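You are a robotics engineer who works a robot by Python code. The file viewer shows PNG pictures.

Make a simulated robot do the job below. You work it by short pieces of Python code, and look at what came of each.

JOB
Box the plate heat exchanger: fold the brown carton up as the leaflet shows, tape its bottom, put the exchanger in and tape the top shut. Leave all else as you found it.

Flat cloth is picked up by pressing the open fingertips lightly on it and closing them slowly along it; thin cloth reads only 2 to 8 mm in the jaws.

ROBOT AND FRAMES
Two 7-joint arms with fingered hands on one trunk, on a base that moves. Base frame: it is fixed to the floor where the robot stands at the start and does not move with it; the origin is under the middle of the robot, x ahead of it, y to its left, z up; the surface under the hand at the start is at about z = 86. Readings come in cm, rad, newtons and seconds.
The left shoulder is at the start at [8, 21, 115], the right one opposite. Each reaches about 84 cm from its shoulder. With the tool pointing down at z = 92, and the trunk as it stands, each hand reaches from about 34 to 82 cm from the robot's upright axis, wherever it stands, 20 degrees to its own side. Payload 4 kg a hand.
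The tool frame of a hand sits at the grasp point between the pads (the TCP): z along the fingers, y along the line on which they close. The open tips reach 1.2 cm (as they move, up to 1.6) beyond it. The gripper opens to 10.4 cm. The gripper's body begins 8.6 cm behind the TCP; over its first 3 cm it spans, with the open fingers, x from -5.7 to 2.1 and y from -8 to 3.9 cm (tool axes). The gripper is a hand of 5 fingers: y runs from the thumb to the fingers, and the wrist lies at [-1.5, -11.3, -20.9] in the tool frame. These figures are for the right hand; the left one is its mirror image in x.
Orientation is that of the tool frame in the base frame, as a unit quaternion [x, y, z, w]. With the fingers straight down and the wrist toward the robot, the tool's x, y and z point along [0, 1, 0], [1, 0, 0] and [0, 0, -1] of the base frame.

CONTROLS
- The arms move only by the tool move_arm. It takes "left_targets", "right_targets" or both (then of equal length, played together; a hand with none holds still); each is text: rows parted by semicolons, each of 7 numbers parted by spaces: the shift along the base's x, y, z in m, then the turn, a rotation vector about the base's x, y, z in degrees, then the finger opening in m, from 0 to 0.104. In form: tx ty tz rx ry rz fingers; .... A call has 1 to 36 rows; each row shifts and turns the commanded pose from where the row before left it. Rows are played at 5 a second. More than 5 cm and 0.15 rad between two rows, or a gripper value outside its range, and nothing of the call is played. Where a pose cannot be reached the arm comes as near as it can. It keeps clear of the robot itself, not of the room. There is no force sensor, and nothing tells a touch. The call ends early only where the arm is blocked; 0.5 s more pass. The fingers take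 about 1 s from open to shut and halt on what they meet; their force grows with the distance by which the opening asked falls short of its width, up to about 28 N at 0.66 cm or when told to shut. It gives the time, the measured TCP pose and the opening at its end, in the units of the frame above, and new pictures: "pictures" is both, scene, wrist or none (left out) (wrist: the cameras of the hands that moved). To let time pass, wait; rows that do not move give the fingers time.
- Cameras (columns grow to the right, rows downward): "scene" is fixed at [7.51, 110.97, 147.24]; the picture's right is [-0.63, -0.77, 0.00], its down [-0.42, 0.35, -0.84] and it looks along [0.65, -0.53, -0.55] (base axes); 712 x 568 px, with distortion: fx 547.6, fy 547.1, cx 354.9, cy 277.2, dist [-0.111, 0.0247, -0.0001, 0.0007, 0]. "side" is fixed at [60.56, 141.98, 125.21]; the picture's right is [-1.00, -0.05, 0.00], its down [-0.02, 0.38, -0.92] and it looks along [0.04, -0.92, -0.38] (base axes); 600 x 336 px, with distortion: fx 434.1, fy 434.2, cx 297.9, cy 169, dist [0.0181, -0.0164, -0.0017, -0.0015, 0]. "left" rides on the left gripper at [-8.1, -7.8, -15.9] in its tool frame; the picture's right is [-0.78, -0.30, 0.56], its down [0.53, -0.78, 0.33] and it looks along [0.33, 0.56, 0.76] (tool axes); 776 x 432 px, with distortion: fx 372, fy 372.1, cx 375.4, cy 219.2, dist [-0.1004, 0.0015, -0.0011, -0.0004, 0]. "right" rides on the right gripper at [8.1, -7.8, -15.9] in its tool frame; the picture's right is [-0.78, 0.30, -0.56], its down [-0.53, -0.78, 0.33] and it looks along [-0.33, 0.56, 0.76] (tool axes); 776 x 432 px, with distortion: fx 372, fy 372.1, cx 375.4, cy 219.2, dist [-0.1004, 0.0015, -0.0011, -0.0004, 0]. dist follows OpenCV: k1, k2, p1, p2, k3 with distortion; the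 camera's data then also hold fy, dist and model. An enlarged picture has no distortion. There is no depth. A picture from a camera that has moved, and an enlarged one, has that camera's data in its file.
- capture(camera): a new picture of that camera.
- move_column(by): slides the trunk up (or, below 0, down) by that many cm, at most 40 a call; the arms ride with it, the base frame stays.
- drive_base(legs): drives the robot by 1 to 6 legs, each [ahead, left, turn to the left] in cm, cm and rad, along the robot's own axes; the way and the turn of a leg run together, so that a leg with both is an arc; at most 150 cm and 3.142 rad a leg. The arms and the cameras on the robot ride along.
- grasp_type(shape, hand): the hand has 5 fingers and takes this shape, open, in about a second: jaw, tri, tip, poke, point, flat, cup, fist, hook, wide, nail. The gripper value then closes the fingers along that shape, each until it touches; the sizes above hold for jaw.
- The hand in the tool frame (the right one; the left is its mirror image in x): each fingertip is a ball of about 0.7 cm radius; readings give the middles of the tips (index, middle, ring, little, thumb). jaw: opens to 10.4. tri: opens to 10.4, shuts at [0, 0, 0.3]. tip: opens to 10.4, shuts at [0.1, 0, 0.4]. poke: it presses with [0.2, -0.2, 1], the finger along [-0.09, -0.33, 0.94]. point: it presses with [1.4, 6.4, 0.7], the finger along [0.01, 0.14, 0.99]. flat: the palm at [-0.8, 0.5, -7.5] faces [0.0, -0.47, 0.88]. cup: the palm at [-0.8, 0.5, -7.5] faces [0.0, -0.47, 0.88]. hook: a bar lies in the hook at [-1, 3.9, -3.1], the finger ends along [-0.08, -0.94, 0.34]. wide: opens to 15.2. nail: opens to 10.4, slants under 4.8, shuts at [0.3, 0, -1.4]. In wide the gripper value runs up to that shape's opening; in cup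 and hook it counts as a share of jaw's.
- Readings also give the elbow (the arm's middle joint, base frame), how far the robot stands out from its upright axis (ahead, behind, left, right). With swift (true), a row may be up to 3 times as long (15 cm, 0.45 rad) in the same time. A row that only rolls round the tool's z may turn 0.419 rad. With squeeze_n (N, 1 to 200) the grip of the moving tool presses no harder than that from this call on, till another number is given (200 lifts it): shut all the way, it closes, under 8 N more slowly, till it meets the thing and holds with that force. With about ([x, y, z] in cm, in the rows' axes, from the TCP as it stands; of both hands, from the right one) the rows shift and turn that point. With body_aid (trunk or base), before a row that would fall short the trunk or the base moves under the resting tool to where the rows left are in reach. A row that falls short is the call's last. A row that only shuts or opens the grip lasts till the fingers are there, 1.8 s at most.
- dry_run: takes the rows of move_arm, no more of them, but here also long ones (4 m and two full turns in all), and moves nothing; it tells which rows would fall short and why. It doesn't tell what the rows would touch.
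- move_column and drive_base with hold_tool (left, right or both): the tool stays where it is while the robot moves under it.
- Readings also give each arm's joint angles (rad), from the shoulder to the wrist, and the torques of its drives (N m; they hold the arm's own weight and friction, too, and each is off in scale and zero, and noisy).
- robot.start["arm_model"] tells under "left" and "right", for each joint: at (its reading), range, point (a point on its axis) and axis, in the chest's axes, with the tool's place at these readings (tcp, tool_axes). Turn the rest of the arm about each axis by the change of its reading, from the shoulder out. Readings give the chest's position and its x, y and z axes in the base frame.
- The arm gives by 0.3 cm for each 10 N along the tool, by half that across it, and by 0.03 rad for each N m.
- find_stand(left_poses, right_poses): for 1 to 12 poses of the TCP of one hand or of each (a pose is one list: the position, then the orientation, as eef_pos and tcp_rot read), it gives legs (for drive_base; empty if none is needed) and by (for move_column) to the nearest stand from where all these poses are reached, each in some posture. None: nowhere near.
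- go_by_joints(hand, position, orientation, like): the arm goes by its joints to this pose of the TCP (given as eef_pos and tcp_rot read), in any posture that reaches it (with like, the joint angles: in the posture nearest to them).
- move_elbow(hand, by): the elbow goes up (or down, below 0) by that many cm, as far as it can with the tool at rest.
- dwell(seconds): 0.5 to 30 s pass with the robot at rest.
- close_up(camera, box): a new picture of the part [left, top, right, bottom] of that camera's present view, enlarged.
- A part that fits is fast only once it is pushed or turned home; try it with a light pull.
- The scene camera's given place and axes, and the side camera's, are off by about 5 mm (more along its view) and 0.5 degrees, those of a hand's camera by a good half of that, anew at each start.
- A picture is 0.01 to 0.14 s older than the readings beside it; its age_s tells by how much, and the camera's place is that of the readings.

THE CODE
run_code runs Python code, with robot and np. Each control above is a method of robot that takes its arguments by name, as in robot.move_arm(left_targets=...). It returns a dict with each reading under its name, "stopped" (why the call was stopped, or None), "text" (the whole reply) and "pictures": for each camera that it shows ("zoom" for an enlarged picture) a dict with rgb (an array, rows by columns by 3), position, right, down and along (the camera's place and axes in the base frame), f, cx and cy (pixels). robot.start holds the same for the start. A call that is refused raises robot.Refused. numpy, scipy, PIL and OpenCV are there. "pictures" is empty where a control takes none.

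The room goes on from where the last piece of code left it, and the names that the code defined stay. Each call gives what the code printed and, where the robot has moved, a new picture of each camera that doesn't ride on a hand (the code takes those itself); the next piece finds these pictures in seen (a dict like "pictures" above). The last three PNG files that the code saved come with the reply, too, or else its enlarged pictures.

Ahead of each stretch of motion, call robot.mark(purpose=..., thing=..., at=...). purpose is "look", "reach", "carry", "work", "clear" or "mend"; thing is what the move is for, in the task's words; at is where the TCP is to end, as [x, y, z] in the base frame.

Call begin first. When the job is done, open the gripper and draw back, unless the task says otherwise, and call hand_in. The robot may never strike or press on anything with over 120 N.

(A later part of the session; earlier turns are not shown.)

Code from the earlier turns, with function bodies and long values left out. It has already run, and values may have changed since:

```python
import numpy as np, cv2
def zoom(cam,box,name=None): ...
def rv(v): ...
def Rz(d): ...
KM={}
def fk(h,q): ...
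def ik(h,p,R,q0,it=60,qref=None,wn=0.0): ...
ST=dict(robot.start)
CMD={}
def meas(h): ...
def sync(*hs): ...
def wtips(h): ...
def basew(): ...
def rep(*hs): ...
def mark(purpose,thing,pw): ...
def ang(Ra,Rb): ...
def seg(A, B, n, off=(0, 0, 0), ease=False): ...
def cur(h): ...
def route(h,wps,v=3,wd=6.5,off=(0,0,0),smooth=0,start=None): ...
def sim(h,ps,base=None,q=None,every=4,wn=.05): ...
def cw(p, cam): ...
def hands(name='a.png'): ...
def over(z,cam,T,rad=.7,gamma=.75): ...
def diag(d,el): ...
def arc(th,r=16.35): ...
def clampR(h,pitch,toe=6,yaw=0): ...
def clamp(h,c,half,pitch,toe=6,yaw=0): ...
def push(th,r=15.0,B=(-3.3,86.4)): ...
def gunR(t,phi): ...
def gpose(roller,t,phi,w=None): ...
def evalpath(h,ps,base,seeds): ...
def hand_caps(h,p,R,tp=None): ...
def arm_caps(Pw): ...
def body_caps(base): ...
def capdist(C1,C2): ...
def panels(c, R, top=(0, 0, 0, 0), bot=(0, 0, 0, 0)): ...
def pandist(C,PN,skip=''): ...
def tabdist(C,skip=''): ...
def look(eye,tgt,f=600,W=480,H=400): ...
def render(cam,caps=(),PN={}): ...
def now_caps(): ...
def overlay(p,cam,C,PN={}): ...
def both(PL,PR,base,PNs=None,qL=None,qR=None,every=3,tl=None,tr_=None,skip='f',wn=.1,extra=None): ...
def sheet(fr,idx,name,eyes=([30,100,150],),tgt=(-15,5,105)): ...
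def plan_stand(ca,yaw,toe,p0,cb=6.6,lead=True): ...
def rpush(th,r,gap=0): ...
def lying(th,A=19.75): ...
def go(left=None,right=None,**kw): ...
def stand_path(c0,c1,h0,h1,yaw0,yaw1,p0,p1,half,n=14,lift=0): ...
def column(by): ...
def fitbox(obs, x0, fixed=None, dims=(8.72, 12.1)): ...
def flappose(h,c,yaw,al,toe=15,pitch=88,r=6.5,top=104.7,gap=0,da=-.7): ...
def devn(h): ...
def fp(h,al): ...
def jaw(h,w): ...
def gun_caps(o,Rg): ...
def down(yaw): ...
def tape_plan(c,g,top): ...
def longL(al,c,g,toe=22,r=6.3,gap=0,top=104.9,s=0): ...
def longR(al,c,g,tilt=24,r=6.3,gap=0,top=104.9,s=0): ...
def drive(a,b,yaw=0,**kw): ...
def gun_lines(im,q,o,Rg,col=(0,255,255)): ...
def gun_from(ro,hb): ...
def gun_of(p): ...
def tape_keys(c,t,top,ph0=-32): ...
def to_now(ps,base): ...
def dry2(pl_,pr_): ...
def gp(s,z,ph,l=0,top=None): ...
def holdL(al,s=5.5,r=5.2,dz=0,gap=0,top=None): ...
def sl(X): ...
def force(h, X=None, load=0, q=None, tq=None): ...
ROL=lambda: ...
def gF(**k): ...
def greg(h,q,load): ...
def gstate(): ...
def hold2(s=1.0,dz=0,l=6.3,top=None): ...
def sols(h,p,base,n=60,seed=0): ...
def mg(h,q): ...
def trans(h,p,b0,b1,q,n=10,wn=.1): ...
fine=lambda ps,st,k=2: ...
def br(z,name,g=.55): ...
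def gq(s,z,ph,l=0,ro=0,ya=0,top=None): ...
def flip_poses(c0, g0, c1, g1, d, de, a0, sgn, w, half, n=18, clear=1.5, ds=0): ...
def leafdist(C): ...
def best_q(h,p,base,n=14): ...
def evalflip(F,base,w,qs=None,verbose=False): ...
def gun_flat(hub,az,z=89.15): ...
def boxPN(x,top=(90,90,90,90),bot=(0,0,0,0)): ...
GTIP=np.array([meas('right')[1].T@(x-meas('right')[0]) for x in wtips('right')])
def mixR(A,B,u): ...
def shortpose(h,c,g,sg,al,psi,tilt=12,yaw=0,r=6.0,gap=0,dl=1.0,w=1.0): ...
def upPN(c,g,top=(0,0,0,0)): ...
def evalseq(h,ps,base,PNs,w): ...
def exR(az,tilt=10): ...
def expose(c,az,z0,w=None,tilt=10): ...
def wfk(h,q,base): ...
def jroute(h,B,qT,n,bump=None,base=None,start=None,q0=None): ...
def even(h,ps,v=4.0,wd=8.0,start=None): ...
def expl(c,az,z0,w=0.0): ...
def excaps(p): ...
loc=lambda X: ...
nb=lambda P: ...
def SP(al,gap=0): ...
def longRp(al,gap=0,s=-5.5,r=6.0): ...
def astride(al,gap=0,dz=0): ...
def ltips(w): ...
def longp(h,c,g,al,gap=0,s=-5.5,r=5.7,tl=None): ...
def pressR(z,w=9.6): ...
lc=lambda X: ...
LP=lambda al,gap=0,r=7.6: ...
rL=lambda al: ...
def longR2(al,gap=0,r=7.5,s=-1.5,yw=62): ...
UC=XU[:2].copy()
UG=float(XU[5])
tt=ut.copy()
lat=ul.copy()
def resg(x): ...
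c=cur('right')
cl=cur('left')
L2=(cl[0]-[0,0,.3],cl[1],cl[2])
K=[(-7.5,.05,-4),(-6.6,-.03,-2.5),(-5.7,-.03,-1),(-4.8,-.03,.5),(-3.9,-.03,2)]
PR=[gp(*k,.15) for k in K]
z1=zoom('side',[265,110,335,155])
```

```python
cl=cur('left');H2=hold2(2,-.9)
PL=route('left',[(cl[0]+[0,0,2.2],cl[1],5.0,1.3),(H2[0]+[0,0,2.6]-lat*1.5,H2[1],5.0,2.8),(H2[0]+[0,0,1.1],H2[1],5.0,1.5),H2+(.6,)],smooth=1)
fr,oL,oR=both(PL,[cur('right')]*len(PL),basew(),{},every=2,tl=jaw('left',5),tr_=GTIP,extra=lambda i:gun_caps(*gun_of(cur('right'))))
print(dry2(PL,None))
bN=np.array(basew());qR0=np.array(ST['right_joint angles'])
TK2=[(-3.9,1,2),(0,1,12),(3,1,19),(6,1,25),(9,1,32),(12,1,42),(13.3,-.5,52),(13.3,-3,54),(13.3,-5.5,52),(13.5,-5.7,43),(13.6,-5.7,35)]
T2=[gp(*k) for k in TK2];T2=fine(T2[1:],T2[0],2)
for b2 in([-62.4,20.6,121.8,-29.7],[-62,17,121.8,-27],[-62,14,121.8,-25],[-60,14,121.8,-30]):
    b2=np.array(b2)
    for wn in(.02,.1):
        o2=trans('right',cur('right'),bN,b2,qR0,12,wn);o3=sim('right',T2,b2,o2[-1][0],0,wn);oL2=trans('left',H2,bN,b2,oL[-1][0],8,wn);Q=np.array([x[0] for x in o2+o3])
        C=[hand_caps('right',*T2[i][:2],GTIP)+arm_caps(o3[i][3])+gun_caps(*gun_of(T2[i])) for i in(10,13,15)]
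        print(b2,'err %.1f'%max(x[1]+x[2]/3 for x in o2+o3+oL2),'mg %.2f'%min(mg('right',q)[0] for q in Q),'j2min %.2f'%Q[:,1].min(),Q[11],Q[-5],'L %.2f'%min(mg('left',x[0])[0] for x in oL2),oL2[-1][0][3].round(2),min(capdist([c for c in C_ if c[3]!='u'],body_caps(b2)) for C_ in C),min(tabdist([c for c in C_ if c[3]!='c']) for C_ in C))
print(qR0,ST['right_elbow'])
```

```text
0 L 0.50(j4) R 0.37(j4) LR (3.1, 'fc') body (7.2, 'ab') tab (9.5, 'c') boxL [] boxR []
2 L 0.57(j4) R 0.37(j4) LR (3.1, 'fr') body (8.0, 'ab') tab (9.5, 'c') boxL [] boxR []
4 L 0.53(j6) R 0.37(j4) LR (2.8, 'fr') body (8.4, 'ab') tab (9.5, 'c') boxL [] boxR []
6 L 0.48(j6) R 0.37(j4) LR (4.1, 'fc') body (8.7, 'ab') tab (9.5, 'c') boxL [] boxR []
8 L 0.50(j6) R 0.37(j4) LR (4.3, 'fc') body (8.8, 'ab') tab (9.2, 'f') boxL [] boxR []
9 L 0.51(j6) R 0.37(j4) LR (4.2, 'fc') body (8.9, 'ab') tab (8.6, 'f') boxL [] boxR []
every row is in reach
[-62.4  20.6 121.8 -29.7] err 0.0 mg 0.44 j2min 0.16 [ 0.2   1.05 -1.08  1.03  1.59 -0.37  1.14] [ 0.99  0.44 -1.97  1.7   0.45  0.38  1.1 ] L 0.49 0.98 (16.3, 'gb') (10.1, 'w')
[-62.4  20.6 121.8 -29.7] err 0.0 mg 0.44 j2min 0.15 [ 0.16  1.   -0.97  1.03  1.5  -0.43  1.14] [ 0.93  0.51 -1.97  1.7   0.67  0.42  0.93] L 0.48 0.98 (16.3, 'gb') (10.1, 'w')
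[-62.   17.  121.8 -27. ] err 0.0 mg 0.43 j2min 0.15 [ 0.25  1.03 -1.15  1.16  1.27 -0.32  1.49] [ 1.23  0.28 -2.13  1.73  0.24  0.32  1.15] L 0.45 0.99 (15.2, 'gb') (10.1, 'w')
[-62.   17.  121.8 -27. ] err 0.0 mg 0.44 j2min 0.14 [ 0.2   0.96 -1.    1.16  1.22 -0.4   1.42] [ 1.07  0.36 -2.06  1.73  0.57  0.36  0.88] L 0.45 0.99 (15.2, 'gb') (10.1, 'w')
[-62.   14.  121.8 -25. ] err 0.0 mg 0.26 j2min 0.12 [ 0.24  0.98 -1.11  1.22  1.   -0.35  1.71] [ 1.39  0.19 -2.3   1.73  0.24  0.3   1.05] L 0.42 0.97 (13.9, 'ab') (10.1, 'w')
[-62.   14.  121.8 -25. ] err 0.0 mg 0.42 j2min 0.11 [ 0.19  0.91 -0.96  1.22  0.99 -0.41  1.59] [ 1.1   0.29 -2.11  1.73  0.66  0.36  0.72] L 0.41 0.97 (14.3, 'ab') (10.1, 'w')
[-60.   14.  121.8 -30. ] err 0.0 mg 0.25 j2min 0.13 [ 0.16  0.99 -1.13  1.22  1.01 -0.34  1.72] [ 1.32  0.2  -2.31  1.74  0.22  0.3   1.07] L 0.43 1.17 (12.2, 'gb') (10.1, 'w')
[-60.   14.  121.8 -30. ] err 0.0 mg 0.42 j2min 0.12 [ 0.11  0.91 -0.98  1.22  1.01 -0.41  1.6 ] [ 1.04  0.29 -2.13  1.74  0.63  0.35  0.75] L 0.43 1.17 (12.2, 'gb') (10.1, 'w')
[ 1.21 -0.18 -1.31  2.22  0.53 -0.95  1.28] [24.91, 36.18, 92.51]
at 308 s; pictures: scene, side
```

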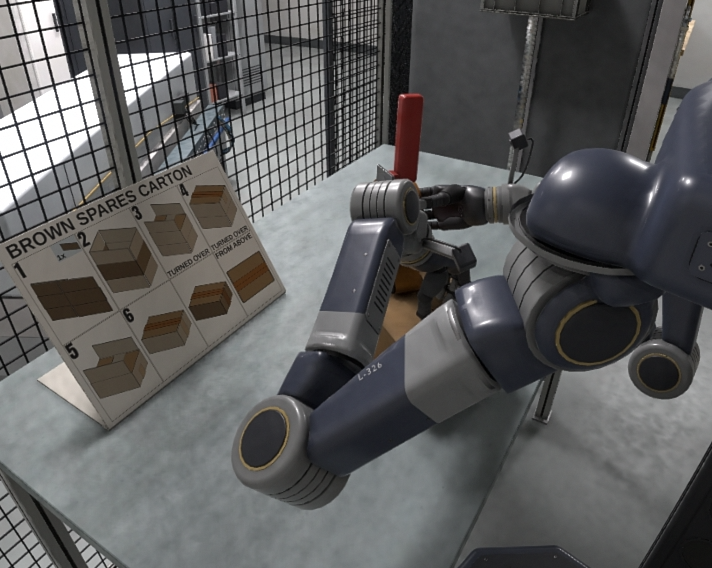

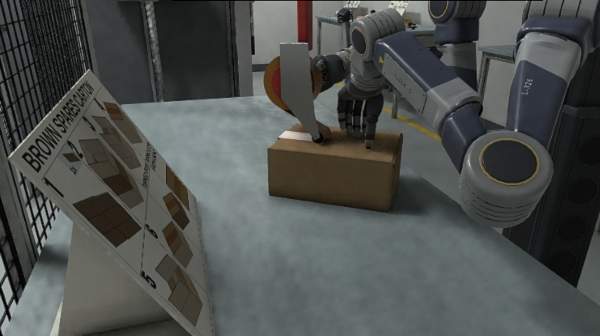

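```python
mark('work','carton: hold it by the side of the lid, clear of the seam',H2[0])
go(left=PL); gstate(); print(np.array([sl(x) for x in wtips('left')]).round(2))
m0={h:meas(h) for h in CMD}
mark('work','tape gun: make room for the arm to finish the seam',CMD['right'][0])
drive(-62,19,-28.5,hold_tool='both'); gstate(); rep()
for h in CMD: print(h,'moved',meas(h)[0]-m0[h][0])
z1=zoom('side',[255,95,415,220]);br(z1,'b.png',.8); a,b=hands('a.png')
```

```text
roller s -3.52 lat 0.24 z 0.29 phi 1.1 | dev s 0.20 lat 0.00 z 0.23 rot(lat) 0.88 | left dev [0.1  0.13 0.56]
   F roller [ 0.66 -2.54 11.59] F left [-1.28 -2.09  7.81]
[[ 3.19  6.35  0.28]
 [ 1.48  6.59  0.39]
 [-0.23  6.68  0.66]
 [-1.74  6.95  1.8 ]
 [ 3.24 12.77 -0.8 ]]
roller s -3.64 lat -0.04 z 0.40 phi 1.1 | dev s 0.08 lat -0.26 z 0.34 rot(lat) 0.86 | left dev [0.14 0.12 0.56]
   F roller [ 0.78 -0.64 10.71] F left [-0.07 -0.84  8.67]
left [-3.66 13.23 96.97] w 5.03 dev [0.14 0.12 0.56] rot [-0.51  0.01 -0.08] 
   q [ 0.9   0.95 -1.18  1.66  1.74 -1.66 -1.14] elbow [-15.67  44.81 103.67] tq [-0.71  7.7   1.86  2.58 -0.25  0.04 -0.01]
right [  1.61  -2.17 108.89] w 10.39 dev [-0.2  -0.18  0.34] rot [ 0.65  0.62 -0.13] 
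   q [ 1.28 -0.02 -1.45  2.19  0.52 -0.9   1.43] elbow [-42.52 -12.97  91.89] tq [-0.21  0.7   0.6   3.83 -0.6   0.3  -0.81]
t 312.0 base [-44.4    8.61 121.81 -10.72] stopped None
left moved [ 0.04 -0.01  0.  ]
right moved [-0.03 -0.28  0.11]
at 312 s; pictures: scene, side, b.png, a.png
```

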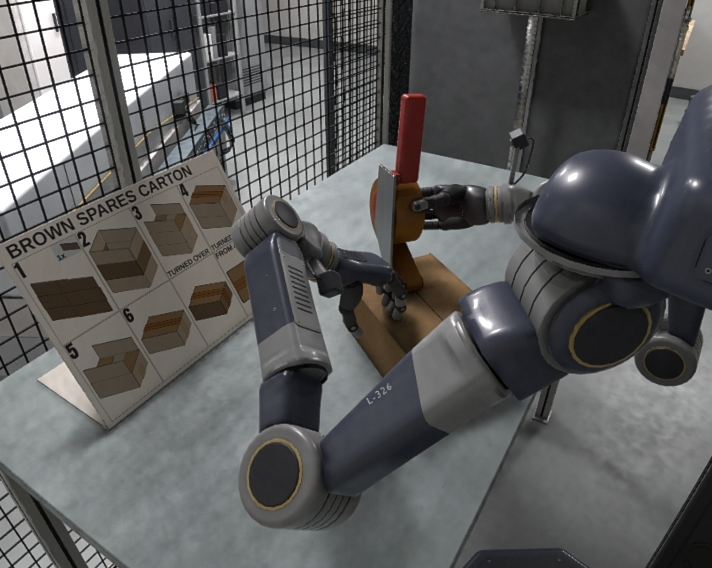

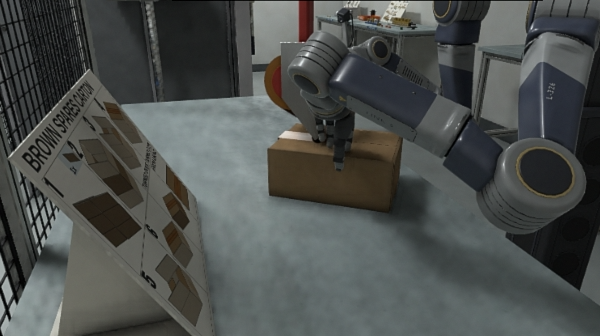

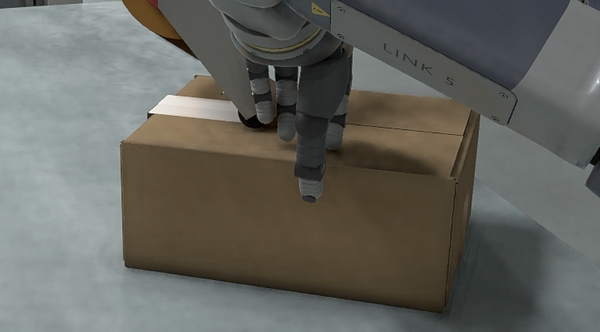

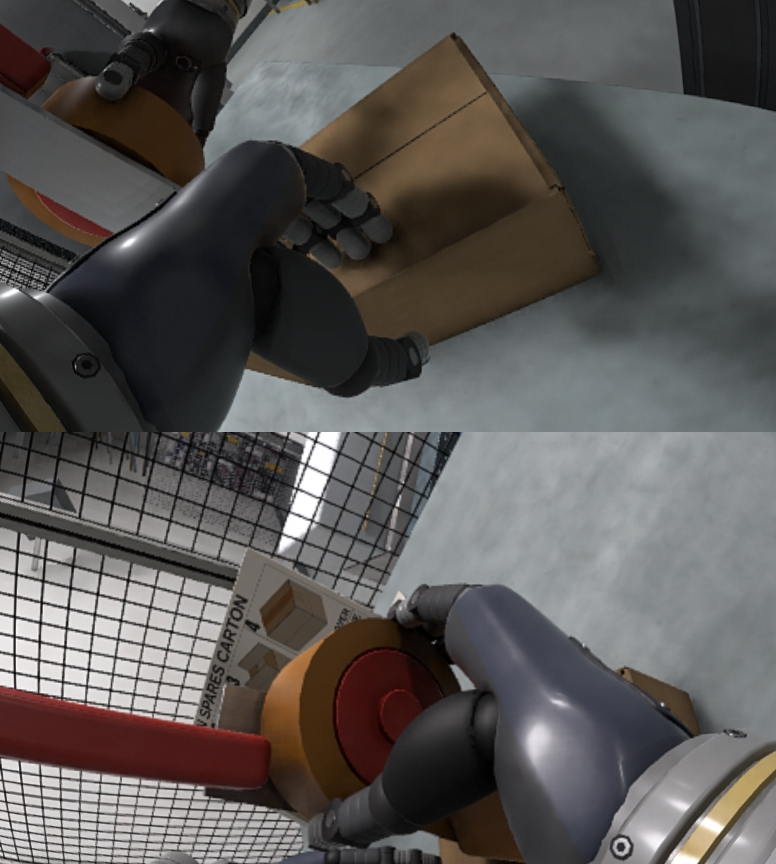

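```python
print({k:ST[k] for k in ST if k not in('left_fingertips','right_fingertips')})
S=sols('right',meas('right'),basew(),60);S=[s for s in S if s[0][5]<0 and 0<s[0][0]<1.87 and s[0][2]<0];S.sort(key=lambda s:s[1][1])
for s in S: print(s[0],s[1].round(1))
```

```text
[[[177, 172, 170],
        [180, 174, 173],
        [181, 175, 174],
        ...,
        [166, 166, 164],
        [167, 166, 163],
        [169, 168, 163]],

       [[177, 172, 170],
        [179, 173, 172],
        [181, 175, 173],
        ...,
        [166, 166, 162],
        [166, 165, 162],
        [169, 168, 164]],

       [[177, 172, 171],
        [178, 172, 171],
        [180, 175, 173],
        ...,
        [167, 167, 162],
        [167, 167, 163],
        [167, 165, 162]],

       ...,

       [[153, 155, 154],
        [152, 154, 152],
        [153, 155, 154],
        ...,
        [ 51,  52,  54],
        [ 52,  52,  55],
        [ 52,  53,  55]],

       [[153, 154, 154],
        [152, 153, 153],
        [152, 154, 154],
        ...,
        [ 52,  53,  55],
        [ 53,  53,  56],
        [ 50,  50,  53]],

       [[154, 155, 155],
        [154, 155, 156],
        [152, 154, 155],
        ...,
        [ 52,  52,  54],
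        [ 49,  49,  52],
        [ 46,  46,  49]]], shape=(568, 712, 3), dtype=uint8)}, 'right': {'position': array([ 51.74,   4.7 , 119.37]), 'right': array([ 0.29, -0.78,  0.56]), 'down': array([-0.78, -0.53, -0.33]), 'along': array([ 0.56, -0.34, -0.76]), 'f': 372.0, 'cx': 375.4, 'cy': 219.2, 'fy': 372.1, 'dist': array([-0.1,  0. , -0. , -0. ,  0. ]), 'model': 'radial', 'age_s': 0.048, 'rgb': array([[[120, 125, 128],
        [119, 124, 126],
        [119, 124, 126],
        ...,
        [ 72,  71,  73],
        [ 72,  70,  73],
        [ 73,  70,  73]],

       [[118, 123, 126],
        [120, 125, 127],
        [120, 126, 128],
        ...,
        [ 72,  72,  74],
        [ 73,  71,  74],
        [ 72,  70,  73]],

       [[117, 122, 125],
        [119, 124, 126],
        [120, 126, 128],
        ...,
        [ 71,  71,  73],
        [ 72,  71,  73],
        [ 71,  69,  72]],

       ...,

       [[ 55,  57,  56],
        [ 55,  56,  55],
        [ 55,  56,  56],
        ...,
        [ 93,  92,  91],
        [ 92,  91,  90],
        [ 92,  90,  89]],

       [[ 54,  56,  54],
        [ 55,  56,  55],
        [ 55,  56,  56],
        ...,
        [ 93,  92,  91],
        [ 92,  91,  90],
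        [ 90,  89,  88]],

       [[ 54,  57,  55],
        [ 55,  56,  56],
        [ 56,  57,  57],
        ...,
        [ 92,  90,  90],
        [ 89,  89,  89],
        [ 92,  92,  92]]], shape=(432, 776, 3), dtype=uint8)}, 'left': {'position': array([ 33.97,  31.52, 120.95]), 'right': array([-0.3 , -0.78, -0.55]), 'down': array([-0.78,  0.53, -0.33]), 'along': array([ 0.55,  0.33, -0.76]), 'f': 372.0, 'cx': 375.4, 'cy': 219.2, 'fy': 372.1, 'dist': array([-0.1,  0. , -0. , -0. ,  0. ]), 'model': 'radial', 'age_s': 0.039, 'rgb': array([[[ 98,  99, 100],
        [ 78,  80,  80],
        [ 37,  38,  39],
        ...,
        [  7,   8,   6],
        [ 57,  58,  57],
        [ 56,  57,  55]],

       [[122, 122, 123],
        [113, 114, 114],
        [ 95,  96,  97],
        ...,
        [  4,   5,   2],
        [ 59,  60,  57],
        [ 55,  56,  53]],

       [[117, 117, 117],
        [119, 121, 120],
        [ 88,  90,  90],
        ...,
        [  4,   5,   3],
        [ 44,  46,  43],
        [ 58,  60,  57]],

       ...,

       [[ 75,  75,  75],
        [ 74,  75,  75],
        [ 74,  76,  76],
        ...,
        [ 30,  30,  32],
        [ 33,  32,  34],
        [ 33,  32,  33]],

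       [[ 74,  76,  74],
        [ 74,  75,  75],
        [ 75,  77,  76],
        ...,
        [ 31,  31,  32],
        [ 33,  33,  34],
        [ 28,  28,  29]],

       [[ 74,  76,  74],
        [ 74,  76,  75],
        [ 74,  75,  75],
        ...,
        [ 32,  32,  32],
        [ 30,  31,  31],
        [ 33,  34,  36]]], shape=(432, 776, 3), dtype=uint8)}, 'side': {'position': array([ 60.56, 141.98, 125.21]), 'right': array([-1.  , -0.05,  0.  ]), 'down': array([-0.02,  0.38, -0.92]), 'along': array([ 0.04, -0.92, -0.38]), 'f': 434.1, 'cx': 297.9, 'cy': 169.0, 'fy': 434.2, 'dist': array([ 0.02, -0.02, -0.  , -0.  ,  0.  ]), 'model': 'radial', 'age_s': 0.024, 'rgb': array([[[  5,   6,   6],
        [ 34,  36,  36],
        [ 78,  81,  81],
        ...,
        [ 24,  28,  31],
        [ 25,  28,  32],
        [ 26,  27,  33]],

       [[  2,   4,   4],
        [ 24,  26,  26],
        [ 75,  77,  77],
        ...,
        [ 24,  28,  31],
        [ 24,  27,  31],
        [ 27,  28,  33]],

       [[  5,   7,   7],
        [ 19,  21,  20],
        [ 66,  68,  68],
        ...,
        [ 23,  26,  29],
        [ 23,  25,  29],
        [ 26,  27,  31]],

       ...,

       [[  0,   0,   0],
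        [ 41,  44,  43],
        [144, 150, 149],
        ...,
        [ 91, 100, 100],
        [ 90,  98,  98],
        [ 89,  97,  98]],

       [[  0,   0,   0],
        [ 26,  28,  27],
        [111, 116, 114],
        ...,
        [ 92, 101, 101],
        [ 90,  99,  98],
        [ 91,  99,  99]],

       [[  0,   1,   0],
        [  1,   4,   2],
        [ 51,  55,  54],
        ...,
        [ 93, 102, 101],
        [ 92, 102, 100],
        [ 91, 100,  98]]], shape=(336, 600, 3), dtype=uint8)}}, 'arm_model': {'left': {'at': [1.15995, 1.07355, -0.49759, 1.89752, 1.01055, -2.01394, 0.08343], 'range': [[-1.8675, 1.8675], [-1.15192, 2.16421], [-2.56563, 2.56563], [0.03491, 2.56563], [-2.86234, 2.86234], [-2.00713, 2.00713], [-3.00197, 3.00197]], 'point': [[7.68, 20.82, 7.06], [7.7, 20.83, 0.06], [10.87, 28.09, -4.21], [17.06, 44.64, -15.73], [20.41, 42.26, -6.83], [29.75, 40.7, 11.24], [33.98, 40.71, 5.66]], 'axis': [[-0.0026, -0.0014, 1.0], [0.9168, -0.3994, 0.0018], [-0.3523, -0.8065, 0.4749], [0.7157, -0.5591, -0.4185], [-0.4581, 0.0765, -0.8856], [-0.0663, -0.9965, -0.0518], [-0.6044, -0.0012, 0.7967]], 'slides': [False, False, False, False, False, False, False], 'tcp': [41.16, 39.23, -9.65], 'tool_axes': [[-0.0001, 1.0, 0.0014], [1.0, 0.0001, 0.0033], [0.0033, 0.0014, -1.0]]}, 'right': {'at': [-0.45448, 1.1102, 0.11729, 1.36537, -0.33632, -1.83277, 0.17366], 'range': [[-1.8675, 1.8675], [-1.15192, 2.16421], [-2.56563, 2.56563], [0.03491, 2.56563], [-2.86234, 2.86234], [-2.00713, 2.00713], [-3.00197, 3.00197]], 'point': [[7.68, -21.18, 7.0], [7.7, -21.17, 0.0], [14.95, -17.62, -3.98], [30.99, -9.52, -15.04], [35.36, -8.66, -6.3], [47.61, -5.28, 9.65], [51.85, -5.27, 4.08]], 'axis': [[0.0026, 0.0014, -1.0], [0.4391, -0.8985, -0.0001], [0.806, 0.3939, -0.4419], [0.3896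, -0.915, -0.105], [0.6007, 0.166, 0.782], [0.1374, -0.9851, 0.1036], [0.6052, 0.0006, -0.7961]], 'slides': [False, False, False, False, False, False, False], 'tcp': [59.05, -3.76, -11.22], 'tool_axes': [[0.0002, 1.0, 0.001], [1.0, -0.0002, 0.0042], [0.0042, 0.001, -1.0]]}}, "left joints allow a turn about the tool's z of": [2.269, -2.269], "right joints allow a turn about the tool's z of": [0.0, -3.84], 'stopped in row 8 (left hand)': 'the arm was blocked; the commanded pose is now the measured one', 'cut short': 'leg 1'}
[ 1.02  1.23 -1.94  2.18 -0.29 -0.66 -2.94] [-32.3 -40.9 112.4]
[ 1.1   1.   -1.85  2.18 -0.1  -0.62  2.96] [-35.4 -38.7 106.1]
[ 1.11  0.97 -1.84  2.18 -0.07 -0.62  2.9 ] [-35.8 -38.3 105.3]
[ 1.16  0.8  -1.78  2.18  0.09 -0.62  2.59] [-37.9 -35.2 101.1]
[ 1.18  0.73 -1.75  2.18  0.15 -0.63  2.46] [-38.6 -33.8  99.6]
[ 0.86  0.02 -1.04  2.18  0.52 -0.88  1.47] [-42.3 -14.2  91.8]
[ 0.78  0.02 -0.96  2.18  0.52 -0.89  1.47] [-42.3 -14.1  91.8]
[ 0.64  0.02 -0.82  2.18  0.52 -0.89  1.46] [-42.3 -14.   91.8]
[ 0.55  0.02 -0.73  2.18  0.52 -0.89  1.46] [-42.3 -13.9  91.8]
[ 0.35  0.01 -0.53  2.18  0.52 -0.89  1.46] [-42.3 -13.8  91.8]
[ 0.26  0.01 -0.44  2.18  0.52 -0.89  1.46] [-42.3 -13.7  91.8]
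[ 0.16  0.01 -0.33  2.18  0.52 -0.89  1.45] [-42.3 -13.7  91.8]
[ 1.59 -0.07 -1.73  2.18  0.53 -0.93  1.38] [-42.3 -11.5  91.9]
[ 1.59 -0.67 -1.41  2.18  0.5  -1.23  0.79] [-38.7   5.2  98.4]
[ 1.65 -0.86 -1.34  2.18  0.45 -1.32  0.61] [-36.6   9.1 102.5]
[ 1.66 -0.89 -1.33  2.18  0.44 -1.33  0.58] [-36.2   9.6 103.3]
[ 1.75 -1.15 -1.24  2.18  0.34 -1.44  0.32] [-32.7  12.9 110.2]
at 312 s; pictures: none, as the robot has not moved
```

```python
import inspect
print(ST['cut short'], ST['trunk travel left (down, up)'], ST['stands out'])
rep(); gstate()
print(KM['right']['lo'],KM['right']['hi'])
zoom('scene',[150,100,712,520],'s.png')
```

```text
leg 1 [-59.3, 24.7] [53.8, 27.0, 48.5, 29.0]
left [-3.66 13.23 96.97] w 5.03 dev [0.14 0.12 0.56] rot [-0.51  0.01 -0.08] 
   q [ 0.9   0.95 -1.18  1.66  1.74 -1.66 -1.14] elbow [-15.67  44.81 103.67] tq [-0.71  7.7   1.86  2.58 -0.25  0.04 -0.01]
right [  1.61  -2.17 108.89] w 10.39 dev [-0.2  -0.18  0.34] rot [ 0.65  0.62 -0.13] 
   q [ 1.28 -0.02 -1.45  2.19  0.52 -0.9   1.43] elbow [-42.52 -12.97  91.89] tq [-0.21  0.7   0.6   3.83 -0.6   0.3  -0.81]
t 312.0 base [-44.4    8.61 121.81 -10.72] stopped None
roller s -3.64 lat -0.04 z 0.40 phi 1.1 | dev s 0.08 lat -0.26 z 0.34 rot(lat) 0.86 | left dev [0.14 0.12 0.56]
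   F roller [ 0.78 -0.64 10.71] F left [-0.07 -0.84  8.67]
[-1.87 -1.15 -2.57  0.03 -2.86 -2.01 -3.  ] [1.87 2.16 2.57 2.57 2.86 2.01 3.  ]
at 312 s; pictures: s.png
```

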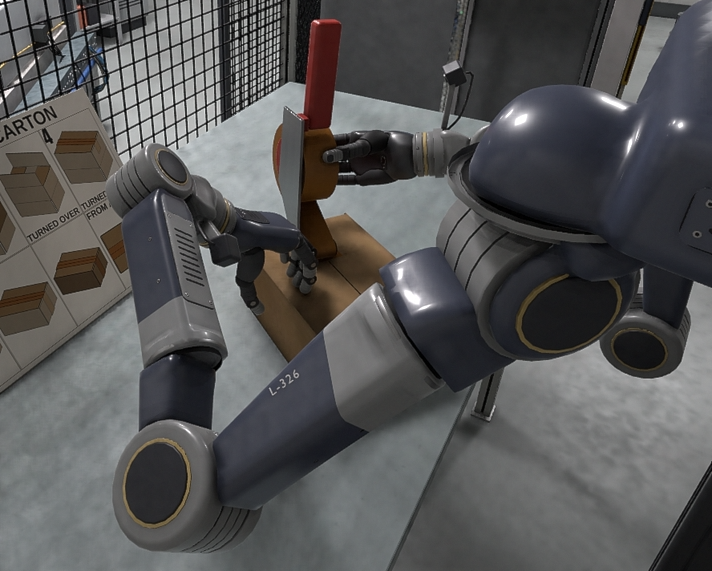

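```python
b0=basew()
def nullpath(h,p,base,q0,sgn,n=40,step=.08):
    Rb=Rz(base[3]);c=np.array(base[:3],float);q=np.array(q0,float);out=[];prev=None
    for i in range(n):
        x,Rc,P,A=fk(h,q);J=np.vstack([np.cross(A,x-P).T/30,A.T]);v=np.linalg.svd(J)[2][-1]
        if prev is None: v=v*sgn*np.sign(v[np.abs(v).argmax()])
        elif v@prev<0: v=-v
        prev=v;q,ep,er,Pp=ik(h,Rb.T@(p[0]-c),Rb.T@p[1],q+step*v,it=10)
        out.append((q,ep,(Pp@Rb.T+c)[3]))
        if mg(h,q)[0]<.01: break
    return out
q0=np.array(ST['right_joint angles'])
for sg in(1,-1):
    print('dir',sg)
    for i,(q,ep,e) in enumerate(nullpath('right',meas('right'),b0,q0,sg,50)):
        if i%3==0: print(i,q.round(2),'%.2f'%ep,e.round(1))
x,Rc,P,A=fk('right',q0);J=np.vstack([np.cross(A,x-P).T/30,A.T]);print(np.linalg.svd(J)[1])
print(P@Rz(b0[3]).T+b0[:3])
```

```text
dir 1
0 [ 1.25  0.1  -1.48  2.18  0.5  -0.85  1.56] 0.00 [-42.3 -16.6  91.9]
3 [ 1.29  0.22 -1.58  2.18  0.46 -0.79  1.71] 0.00 [-42.  -20.4  92.5]
6 [ 1.27  0.36 -1.63  2.18  0.41 -0.73  1.89] 0.00 [-41.5 -24.3  93.7]
9 [ 1.25  0.48 -1.67  2.18  0.34 -0.69  2.07] 0.00 [-40.7 -27.8  95.3]
12 [ 1.22  0.6  -1.71  2.18  0.25 -0.65  2.25] 0.00 [-39.8 -30.8  97.2]
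15 [ 1.19  0.71 -1.75  2.18  0.16 -0.63  2.44] 0.00 [-38.8 -33.5  99.3]
18 [ 1.16  0.82 -1.78  2.18  0.07 -0.62  2.62] 0.00 [-37.6 -35.7 101.6]
21 [ 1.13  0.92 -1.82  2.18 -0.03 -0.61  2.81] 0.00 [-36.4 -37.5 104.1]
24 [ 1.09  1.03 -1.86  2.18 -0.12 -0.62  3.  ] 0.00 [-35.1 -39.  106.8]
dir -1
0 [ 1.21  0.07 -1.42  2.18  0.51 -0.86  1.53] 0.00 [-42.3 -15.7  91.8]
3 [ 1.05  0.04 -1.24  2.18  0.52 -0.88  1.49] 0.00 [-42.3 -14.6  91.8]
6 [ 0.89  0.02 -1.07  2.18  0.52 -0.88  1.47] 0.00 [-42.3 -14.2  91.8]
9 [ 0.72  0.02 -0.9   2.18  0.52 -0.89  1.47] 0.00 [-42.3 -14.   91.8]
12 [ 0.55  0.02 -0.73  2.18  0.52 -0.89  1.46] 0.00 [-42.3 -13.9  91.8]
15 [ 0.38  0.01 -0.56  2.18  0.52 -0.89  1.46] 0.00 [-42.3 -13.8  91.8]
18 [ 0.21  0.01 -0.39  2.18  0.52 -0.89  1.46] 0.00 [-42.3 -13.7  91.8]
21 [ 0.04  0.01 -0.22  2.18  0.52 -0.89  1.45] 0.00 [-42.3 -13.7  91.8]
24 [-0.12  0.01 -0.05  2.18  0.52 -0.89  1.45] 0.00 [-42.3 -13.6  91.8]
27 [-0.29  0.01  0.12  2.18  0.52 -0.89  1.45] 0.00 [-42.3 -13.5  91.8]
30 [-0.46  0.01  0.29  2.18  0.52 -0.9   1.45] 0.00 [-42.3 -13.5  91.8]
33 [-0.63  0.01  0.46  2.18  0.52 -0.9   1.44] 0.00 [-42.3 -13.4  91.8]
36 [-0.8   0.01  0.63  2.17  0.52 -0.9   1.44] 0.00 [-42.3 -13.3  91.8]
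39 [-0.97  0.02  0.8   2.17  0.52 -0.9   1.44] 0.00 [-42.3 -13.2  91.8]
42 [-1.14  0.02  0.97  2.17  0.53 -0.9   1.43] 0.00 [-42.3 -13.   91.8]
45 [-1.31  0.03  1.15  2.17  0.53 -0.91  1.42] 0.00 [-42.3 -12.8  91.8]
48 [-1.47  0.05  1.32  2.17  0.53 -0.92  1.4 ] 0.00 [-42.3 -12.2  91.8]
[2.7  2.17 1.59 0.53 0.3  0.05]
[[-40.79 -13.63 128.81]
 [-40.77 -13.63 121.81]
 [-40.76 -13.4  112.81]
 [-42.75 -12.84  91.81]
 [-36.09 -13.15  99.01]
 [-19.48 -13.8  110.82]
 [-13.12 -11.17 109.54]]
at 312 s; pictures: none, as the robot has not moved
```

```python
pR=meas('right');Rb=Rz(b0[3])
for nm,d in dict(left=(0,8,0),back=(-5,0,0),backleft=(-3,8,0),fwdleft=(1,8,0),turn=(0,0,-10),leftturn=(2,8,-8),turnL=(0,0,8)).items():
    b1=b0.copy();b1[:2]+=(Rb@[d[0],d[1],0])[:2];b1[3]+=d[2]
    o=trans('right',pR,b0,b1,q0,16,0.0)
    print(nm,[ (x[0][:4].round(2).tolist()) for x in o[1::4]])
    ps=[]
    for i in range(1,5):
        ps+=to_now([cur('right')],b0+(b1-b0)*i/4)
    print('   ',dry2(None,ps)[:400].replace('\n',' | '))
```

```text
left [[1.32, 0.06, -1.48, 2.18], [1.44, 0.01, -1.48, 2.19], [1.49, 0.01, -1.44, 2.18], [1.53, 0.05, -1.4, 2.18]]
    every row is in reach
back [[1.19, 0.2, -1.46, 2.16], [1.07, 0.28, -1.37, 2.11], [0.99, 0.34, -1.31, 2.07], [0.93, 0.39, -1.27, 2.03]]
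    every row is in reach
backleft [[1.27, 0.15, -1.48, 2.17], [1.3, 0.22, -1.44, 2.15], [1.32, 0.28, -1.41, 2.12], [1.34, 0.34, -1.38, 2.09]]
    every row is in reach
fwdleft [[1.33, 0.02, -1.47, 2.18], [1.38, -0.07, -1.38, 2.2], [1.41, -0.08, -1.3, 2.2], [1.44, -0.07, -1.25, 2.21]]
    every row is in reach
turn [[1.17, 0.18, -1.46, 2.16], [1.01, 0.25, -1.39, 2.13], [0.89, 0.31, -1.34, 2.09], [0.79, 0.36, -1.3, 2.06]]
    every row is in reach
leftturn [[1.28, 0.1, -1.49, 2.18], [1.32, 0.13, -1.5, 2.17], [1.34, 0.18, -1.49, 2.17], [1.34, 0.23, -1.47, 2.15]]
    every row is in reach
turnL [[1.33, -0.02, -1.47, 2.19], [1.3, -0.15, -1.34, 2.21], [1.28, -0.2, -1.24, 2.24], [1.27, -0.25, -1.16, 2.26]]
    every row is in reach
at 312 s; pictures: scene, side
```

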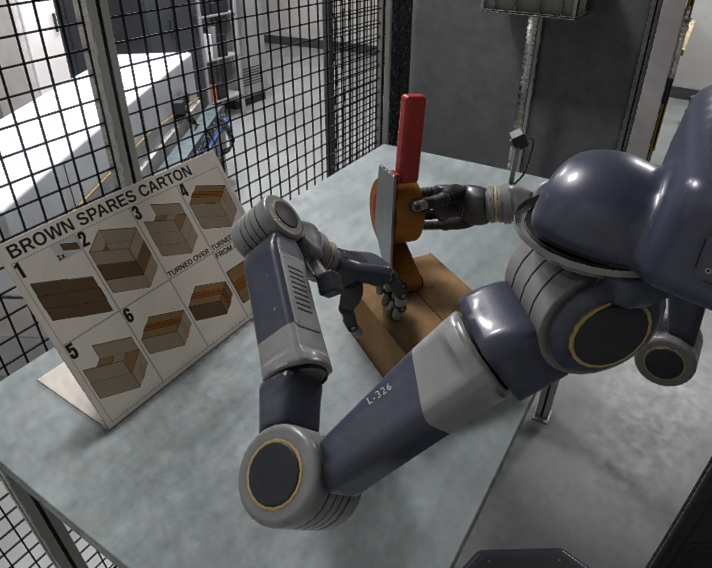

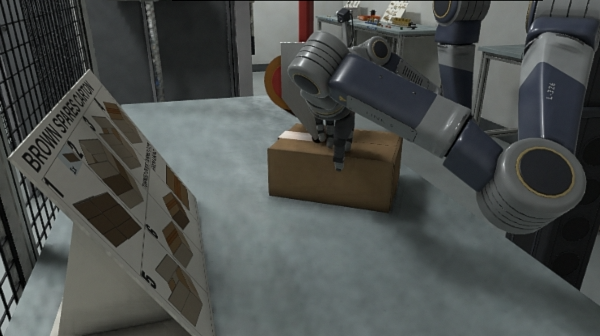

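```python
b1=b0.copy();b1[:2]+=(Rb@[-1.5,8,0])[:2];b1[3]+=-1
oL=trans('left',meas('left'),b0,b1,np.array(ST['left_joint angles']),8,0.0);print('L',oL[-1][0].round(2),oL[-1][3][3].round(1))
o=trans('right',pR,b0,b1,q0,16,0.0);print([ (x[0].round(2).tolist()) for x in o[1::4]],b1)
mark('work','tape the top shut: step round the carton with the gun and the flap held',meas('right')[0])
ST['cut short']=None
drive(b1[0],b1[1],b1[3],hold_tool='both')
print(ST['cut short']);rep();gstate()
```

```text
L [ 0.69  0.97 -1.18  1.6   1.68 -1.51 -1.03] [-11.9  48.5 104.4]
[[1.29, 0.12, -1.48, 2.17, 0.55, -0.85, 1.54], [1.34, 0.17, -1.46, 2.16, 0.66, -0.85, 1.5], [1.37, 0.22, -1.44, 2.15, 0.76, -0.85, 1.47], [1.39, 0.28, -1.41, 2.13, 0.86, -0.85, 1.43]] [-44.38  16.74 121.81 -11.72]
None
left [-3.68 13.11 97.15] w 4.99 dev [ 0.11 -0.01  0.74] rot [-0.7  -0.16 -0.05] 
   q [ 0.69  0.97 -1.18  1.63  1.68 -1.51 -1.01] elbow [-11.71  48.69 104.35] tq [ 0.17  8.35  3.68  3.04  0.57  0.71 -0.06]
right [  1.47  -1.97 108.87] w 10.43 dev [-0.34  0.02  0.32] rot [ 1.2   1.08 -0.01] 
   q [ 1.39  0.19 -1.31  2.14  0.91 -0.95  1.33] elbow [-42.83 -10.65  92.39] tq [-0.48  1.78  0.61  5.02  0.37  0.87 -0.4 ]
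t 314.9 base [-44.06  16.55 121.79 -11.52] stopped None
roller s -3.28 lat 0.08 z 0.46 phi 0.5 | dev s 0.31 lat -0.16 z 0.32 rot(lat) 1.55 | left dev [ 0.11 -0.01  0.74]
   F roller [ 0.18 -2.51  7.39] F left [-1.1  -0.31  2.33]
at 315 s; pictures: scene, side
```

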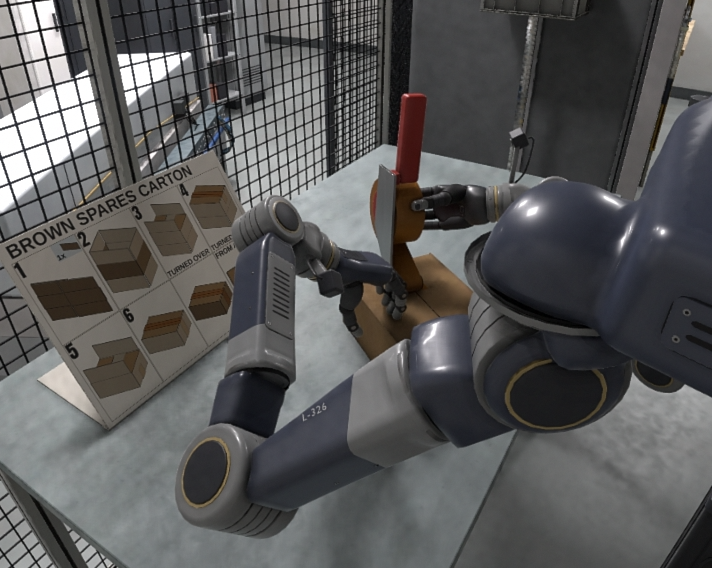

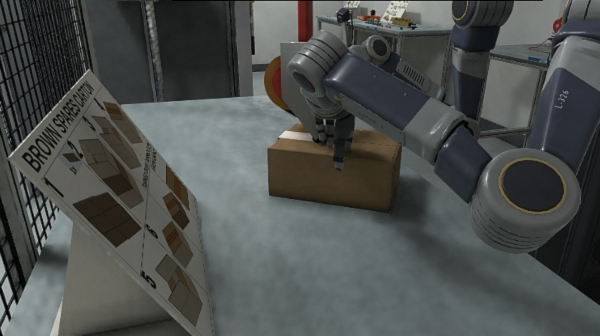

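```python
b0=basew();b1=np.array([-62,19,b0[2],-28.5]);q0=np.array(ST['right_joint angles'])
oL=trans('left',meas('left'),b0,b1,np.array(ST['left_joint angles']),10,0.0);print('L',[x[0].round(2).tolist() for x in oL[1::4]],oL[-1][3][3].round(1))
o=trans('right',meas('right'),b0,b1,q0,20,0.0);print([ (x[0].round(2).tolist()) for x in o[0::3]])
mark('work','tape the top shut: step back with the gun and the flap held',meas('right')[0])
ST['cut short']=None
drive(b1[0],b1[1],b1[3],hold_tool='both')
print(ST['cut short']);rep();gstate()
```

```text
L [[0.71, 1.0, -1.14, 1.52, 1.7, -1.53, -1.08], [0.75, 1.07, -1.08, 1.29, 1.73, -1.58, -1.21], [0.77, 1.16, -1.03, 1.0, 1.75, -1.63, -1.36]] [-19.7  42.5 108.9]
[[1.28, 0.28, -1.29, 2.09, 0.89, -0.88, 1.41], [1.04, 0.45, -1.2, 1.97, 0.88, -0.76, 1.54], [0.85, 0.57, -1.14, 1.84, 0.9, -0.68, 1.6], [0.69, 0.68, -1.1, 1.69, 0.93, -0.6, 1.63], [0.54, 0.78, -1.08, 1.54, 1.01, -0.53, 1.61], [0.41, 0.88, -1.07, 1.38, 1.12, -0.47, 1.55], [0.27, 0.98, -1.05, 1.19, 1.3, -0.41, 1.41]]
None
left [-3.84 13.27 97.11] w 5.04 dev [-0.05  0.15  0.7 ] rot [-0.41 -0.03 -0.08] 
   q [ 0.78  1.15 -1.01  1.03  1.74 -1.64 -1.35] elbow [-20.02  42.83 108.75] tq [-0.01 11.74  3.81  3.86  1.26  0.32  0.01]
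right [  1.45  -1.75 108.89] w 10.39 dev [-0.37  0.24  0.34] rot [ 1.51  1.39 -0.09] 
   q [ 0.22  1.   -1.03  1.15  1.32 -0.41  1.39] elbow [-48.1  -20.56 104.69] tq [-0.78 13.89  4.08  5.36  0.14  1.29 -0.26]
t 319.7 base [-62.02  18.97 121.88 -28.53] stopped None
roller s -3.06 lat 0.29 z 0.52 phi 0.0 | dev s 0.44 lat 0.02 z 0.34 rot(lat) 1.97 | left dev [-0.05  0.15  0.7 ]
   F roller [ 0.05 -1.44  5.01] F left [ 0.2  -0.09  0.19]
at 320 s; pictures: scene, side
```

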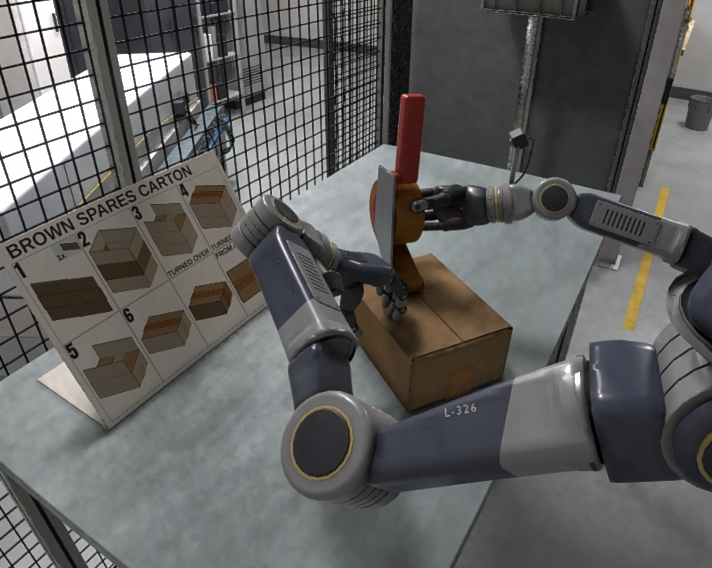

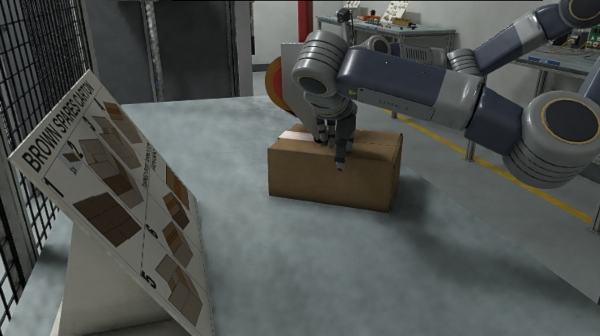

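```python
sync('left')
p,R=meas('right');CMD['right']=(p-np.array([0,0,.16])+lat*.1-tt*.04,rv(lat*-.42)@R)
gstate()
z=zoom('scene',[320,220,540,420]);PN=upPN(UC,UG,(90,90,90,90))
im=overlay(z,'scene',[],PN);im.save('s.png')
z2=zoom('side',[250,90,420,220]);overlay(z2,'side',[],PN).save('t.png')
hands('a.png')
print(tt,lat,hold2(2,-.9)[0],CMD['left'][0])
```

```text
roller s -3.06 lat 0.29 z 0.52 phi 0.0 | dev s 0.04 lat -0.10 z 0.16 rot(lat) 0.42 | left dev [0. 0. 0.]
   F roller [ 0.05 -1.44  5.01] F left [ 0.2  -0.09  0.19]
[-0.86  0.52  0.  ] [0.52 0.86 0.  ] [-3.79 13.11 96.41] [-3.84 13.27 97.11]
at 320 s; pictures: s.png, t.png, a.png
```

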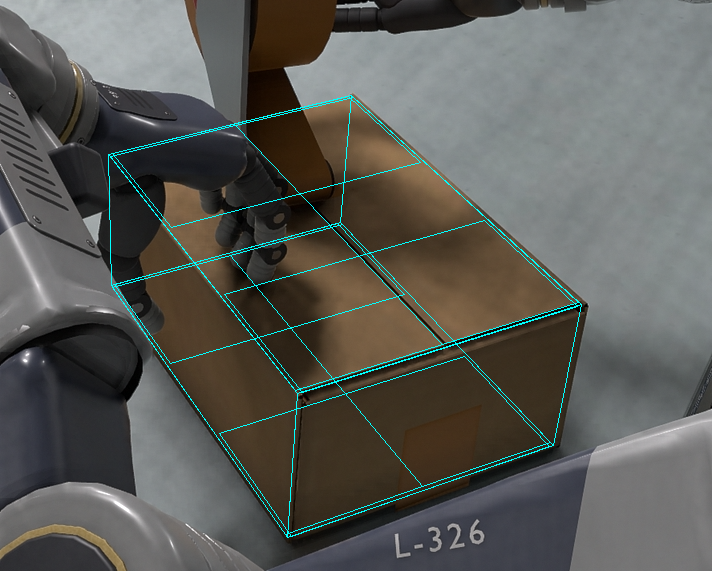

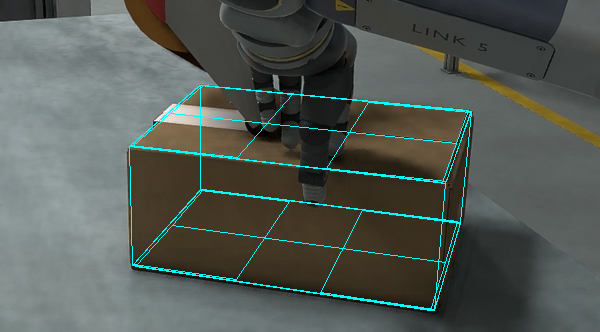

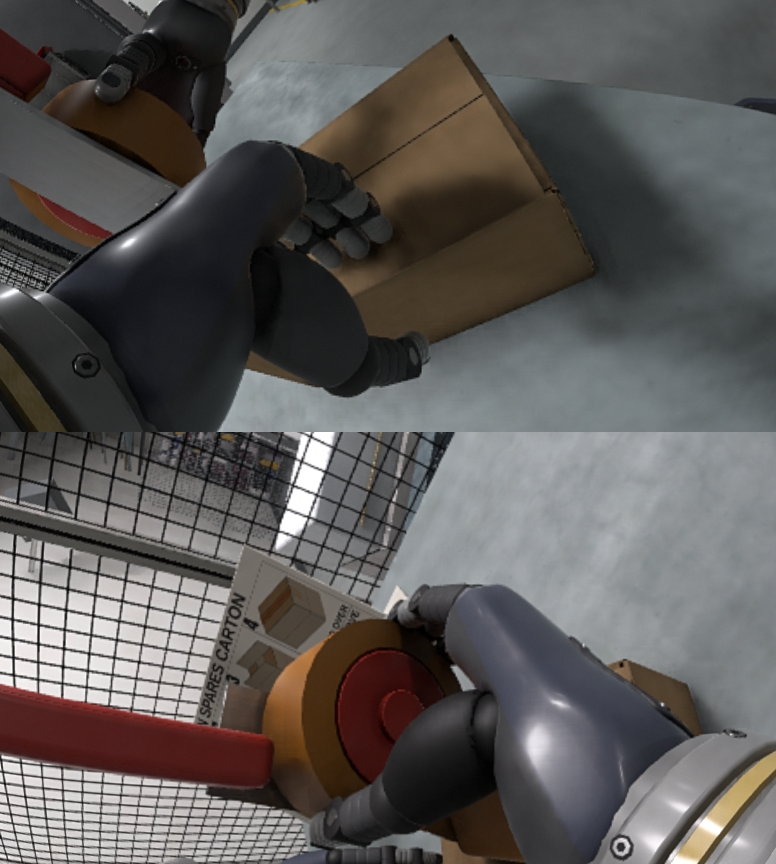

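```python
phi=lambda s:np.interp(s,[-3.3,0,3,6,9,11],[2,12,19,25,32,38])
S=[-3.3,-2.6,-1.6,-.4,.9,2.2,3.5,4.8,6.1,7.4,8.6,9.6,10.4]
PRr=[gp(s,-.03,phi(s),.12) for s in S]
Hh=hold2(2,-1.45)
edge=[(11.1,-.03,39),(11.6,-.03,43),(12.1,-.1,47),(12.5,-.4,51),(12.7,-.9,55),(12.7,-2,56),(12.7,-3.5,56),(12.7,-5.7,56),(13.1,-5.7,45),(13.1,-5.7,35)]
PE=[gp(s,z,ph,.12) for s,z,ph in edge]
full=PRr+PE
tl=np.array(ST['left_fingertips']);print(tl)
tlt=lambda h:(wtips(h)-meas(h)[0])@meas(h)[1]
TL=tlt('left');TR=tlt('right');print(TL,TR)
fr,oL,oR=both([Hh]*len(full),full,basew(),PN,every=2,tl=TL,tr_=TR,extra=lambda i:gun_caps(*gun_of(full[i])))
print(dry2(None,fine(full,cur('right'),2)[:36]))
```

```text
[[-0.63  3.25  0.45]
 [ 1.02  3.19  0.4 ]
 [ 2.8   3.31  0.02]
 [ 4.31  3.39 -1.15]
 [-0.08 -3.24  0.34]]
[[-0.63  3.25  0.45]
 [ 1.02  3.19  0.4 ]
 [ 2.8   3.31  0.02]
 [ 4.31  3.39 -1.15]
 [-0.08 -3.24  0.34]] [[ 0.54  6.06 -0.06]
 [-1.07  6.13  0.28]
 [-2.81  6.04  0.1 ]
 [-4.27  5.77 -2.  ]
 [ 0.02 -5.4   0.33]]
0 L 0.39(j6) R 1.10(j4) LR (3.6, 'fc') body (26.8, 'ab') tab (8.0, 'f') boxL [('w1', (5.2, 'p'))] boxR [('t0', (-1.0, 'c'))]
2 L 0.41(j6) R 1.23(j4) LR (3.1, 'fc') body (26.9, 'ab') tab (8.0, 'f') boxL [('w1', (5.2, 'p'))] boxR [('t0', (-1.0, 'c'))]
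4 L 0.42(j6) R 1.13(j4) LR (2.7, 'fc') body (26.8, 'ab') tab (8.0, 'f') boxL [('w1', (5.2, 'p'))] boxR [('t0', (-1.0, 'c'))]
6 L 0.43(j6) R 1.00(j4) LR (2.6, 'fc') body (26.0, 'ab') tab (8.0, 'f') boxL [('w1', (5.2, 'p'))] boxR [('t0', (-1.0, 'c'))]
8 L 0.43(j6) R 0.88(j4) LR (3.5, 'fc') body (24.5, 'ab') tab (8.0, 'f') boxL [('w1', (5.2, 'p'))] boxR [('t0', (-1.0, 'c'))]
10 L 0.44(j6) R 0.79(j4) LR (5.1, 'fc') body (22.0, 'ab') tab (8.0, 'f') boxL [('w1', (5.2, 'p'))] boxR [('t0', (-1.0, 'c'))]
12 L 0.44(j6) R 0.73(j4) LR (6.6, 'fc') body (20.5, 'ab') tab (8.0, 'f') boxL [('w1', (5.2, 'p'))] boxR [('t0', (-1.0, 'c'))]
14 L 0.44(j6) R 0.71(j4) LR (7.6, 'fc') body (18.3, 'gb') tab (8.0, 'f') boxL [('w1', (5.2, 'p'))] boxR [('t0', (-1.0, 'c'))]
16 L 0.44(j6) R 0.72(j4) LR (8.4, 'fc') body (15.5, 'gb') tab (8.0, 'f') boxL [('w1', (5.2, 'p'))] boxR [('w3', (-0.8, 'c'))]
18 L 0.45(j6) R 0.62(j3) LR (8.7, 'fc') body (15.4, 'gb') tab (7.5, 'c') boxL [('w1', (5.2, 'p'))] boxR [('w3', (-0.6, 'c'))]
20 L 0.45(j6) R 0.55(j3) LR (9.7, 'fc') body (17.6, 'gb') tab (3.8, 'c') boxL [('w1', (5.2, 'p'))] boxR [('w3', (-0.6, 'c'))]
22 L 0.45(j6) R 0.78(j3) LR (6.6, 'ff') body (19.6, 'ab') tab (3.8, 'c') boxL [('w1', (5.2, 'p'))] boxR [('w3', (-0.1, 'c'))]
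every row is in reach
at 320 s; pictures: scene, side
```

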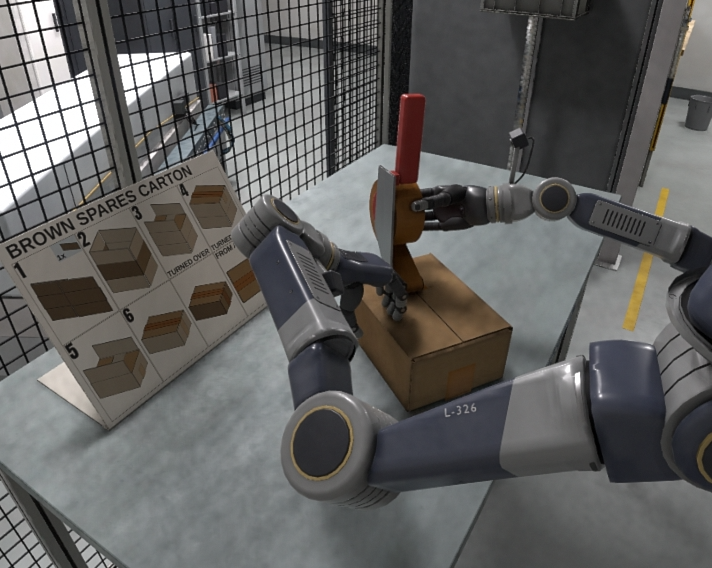

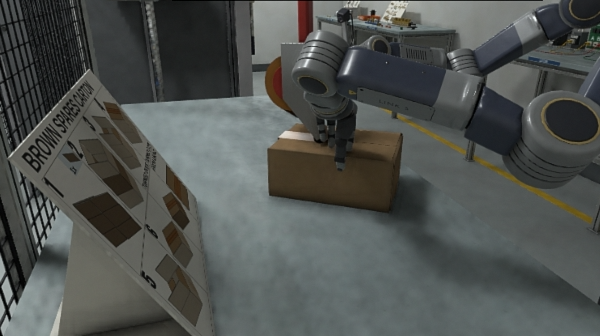

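```python
mark('work','tape the top shut: roll along the seam',PRr[6][0])
pr=[gp(-3.4,.05,1,.15)]+PRr[1:7]
pl=seg(cur('left'),Hh,2)+[Hh]*(len(pr)-2)
go(pl,pr);gstate();rep()
zoom('side',[250,90,420,220],'t.png');zoom('scene',[320,220,540,420],'s.png')
```

```text
roller s 3.94 lat -0.19 z 0.48 phi 19.4 | dev s 0.31 lat -0.39 z 0.48 rot(lat) 0.58 | left dev [-0.18  0.01  1.16]
   F roller [-1.28  0.15  7.43] F left [-4.77  0.08 20.67]
left [-3.97 13.12 97.02] w 4.96 dev [-0.18  0.01  1.16] rot [-1.78  0.25 -0.05] 
   q [ 0.77  1.14 -1.    1.    1.74 -1.64 -1.38] elbow [-20.1   42.4  108.36] tq [-0.64  6.65 -0.6   1.11 -2.87  0.84 -0.21]
right [ -8.35   3.65 110.26] w 10.42 dev [-0.47 -0.18  0.48] rot [ 0.58  0.33 -0.19] 
   q [ 0.36  0.65 -1.06  1.6   0.78 -0.32  1.45] elbow [-55.27 -17.68  97.42] tq [-0.72  9.04  2.49  4.81 -0.13  0.45 -0.17]
t 321.6 base [-62.41  19.09 121.74 -28.53] stopped None
at 322 s; pictures: scene, side, t.png, s.png
```

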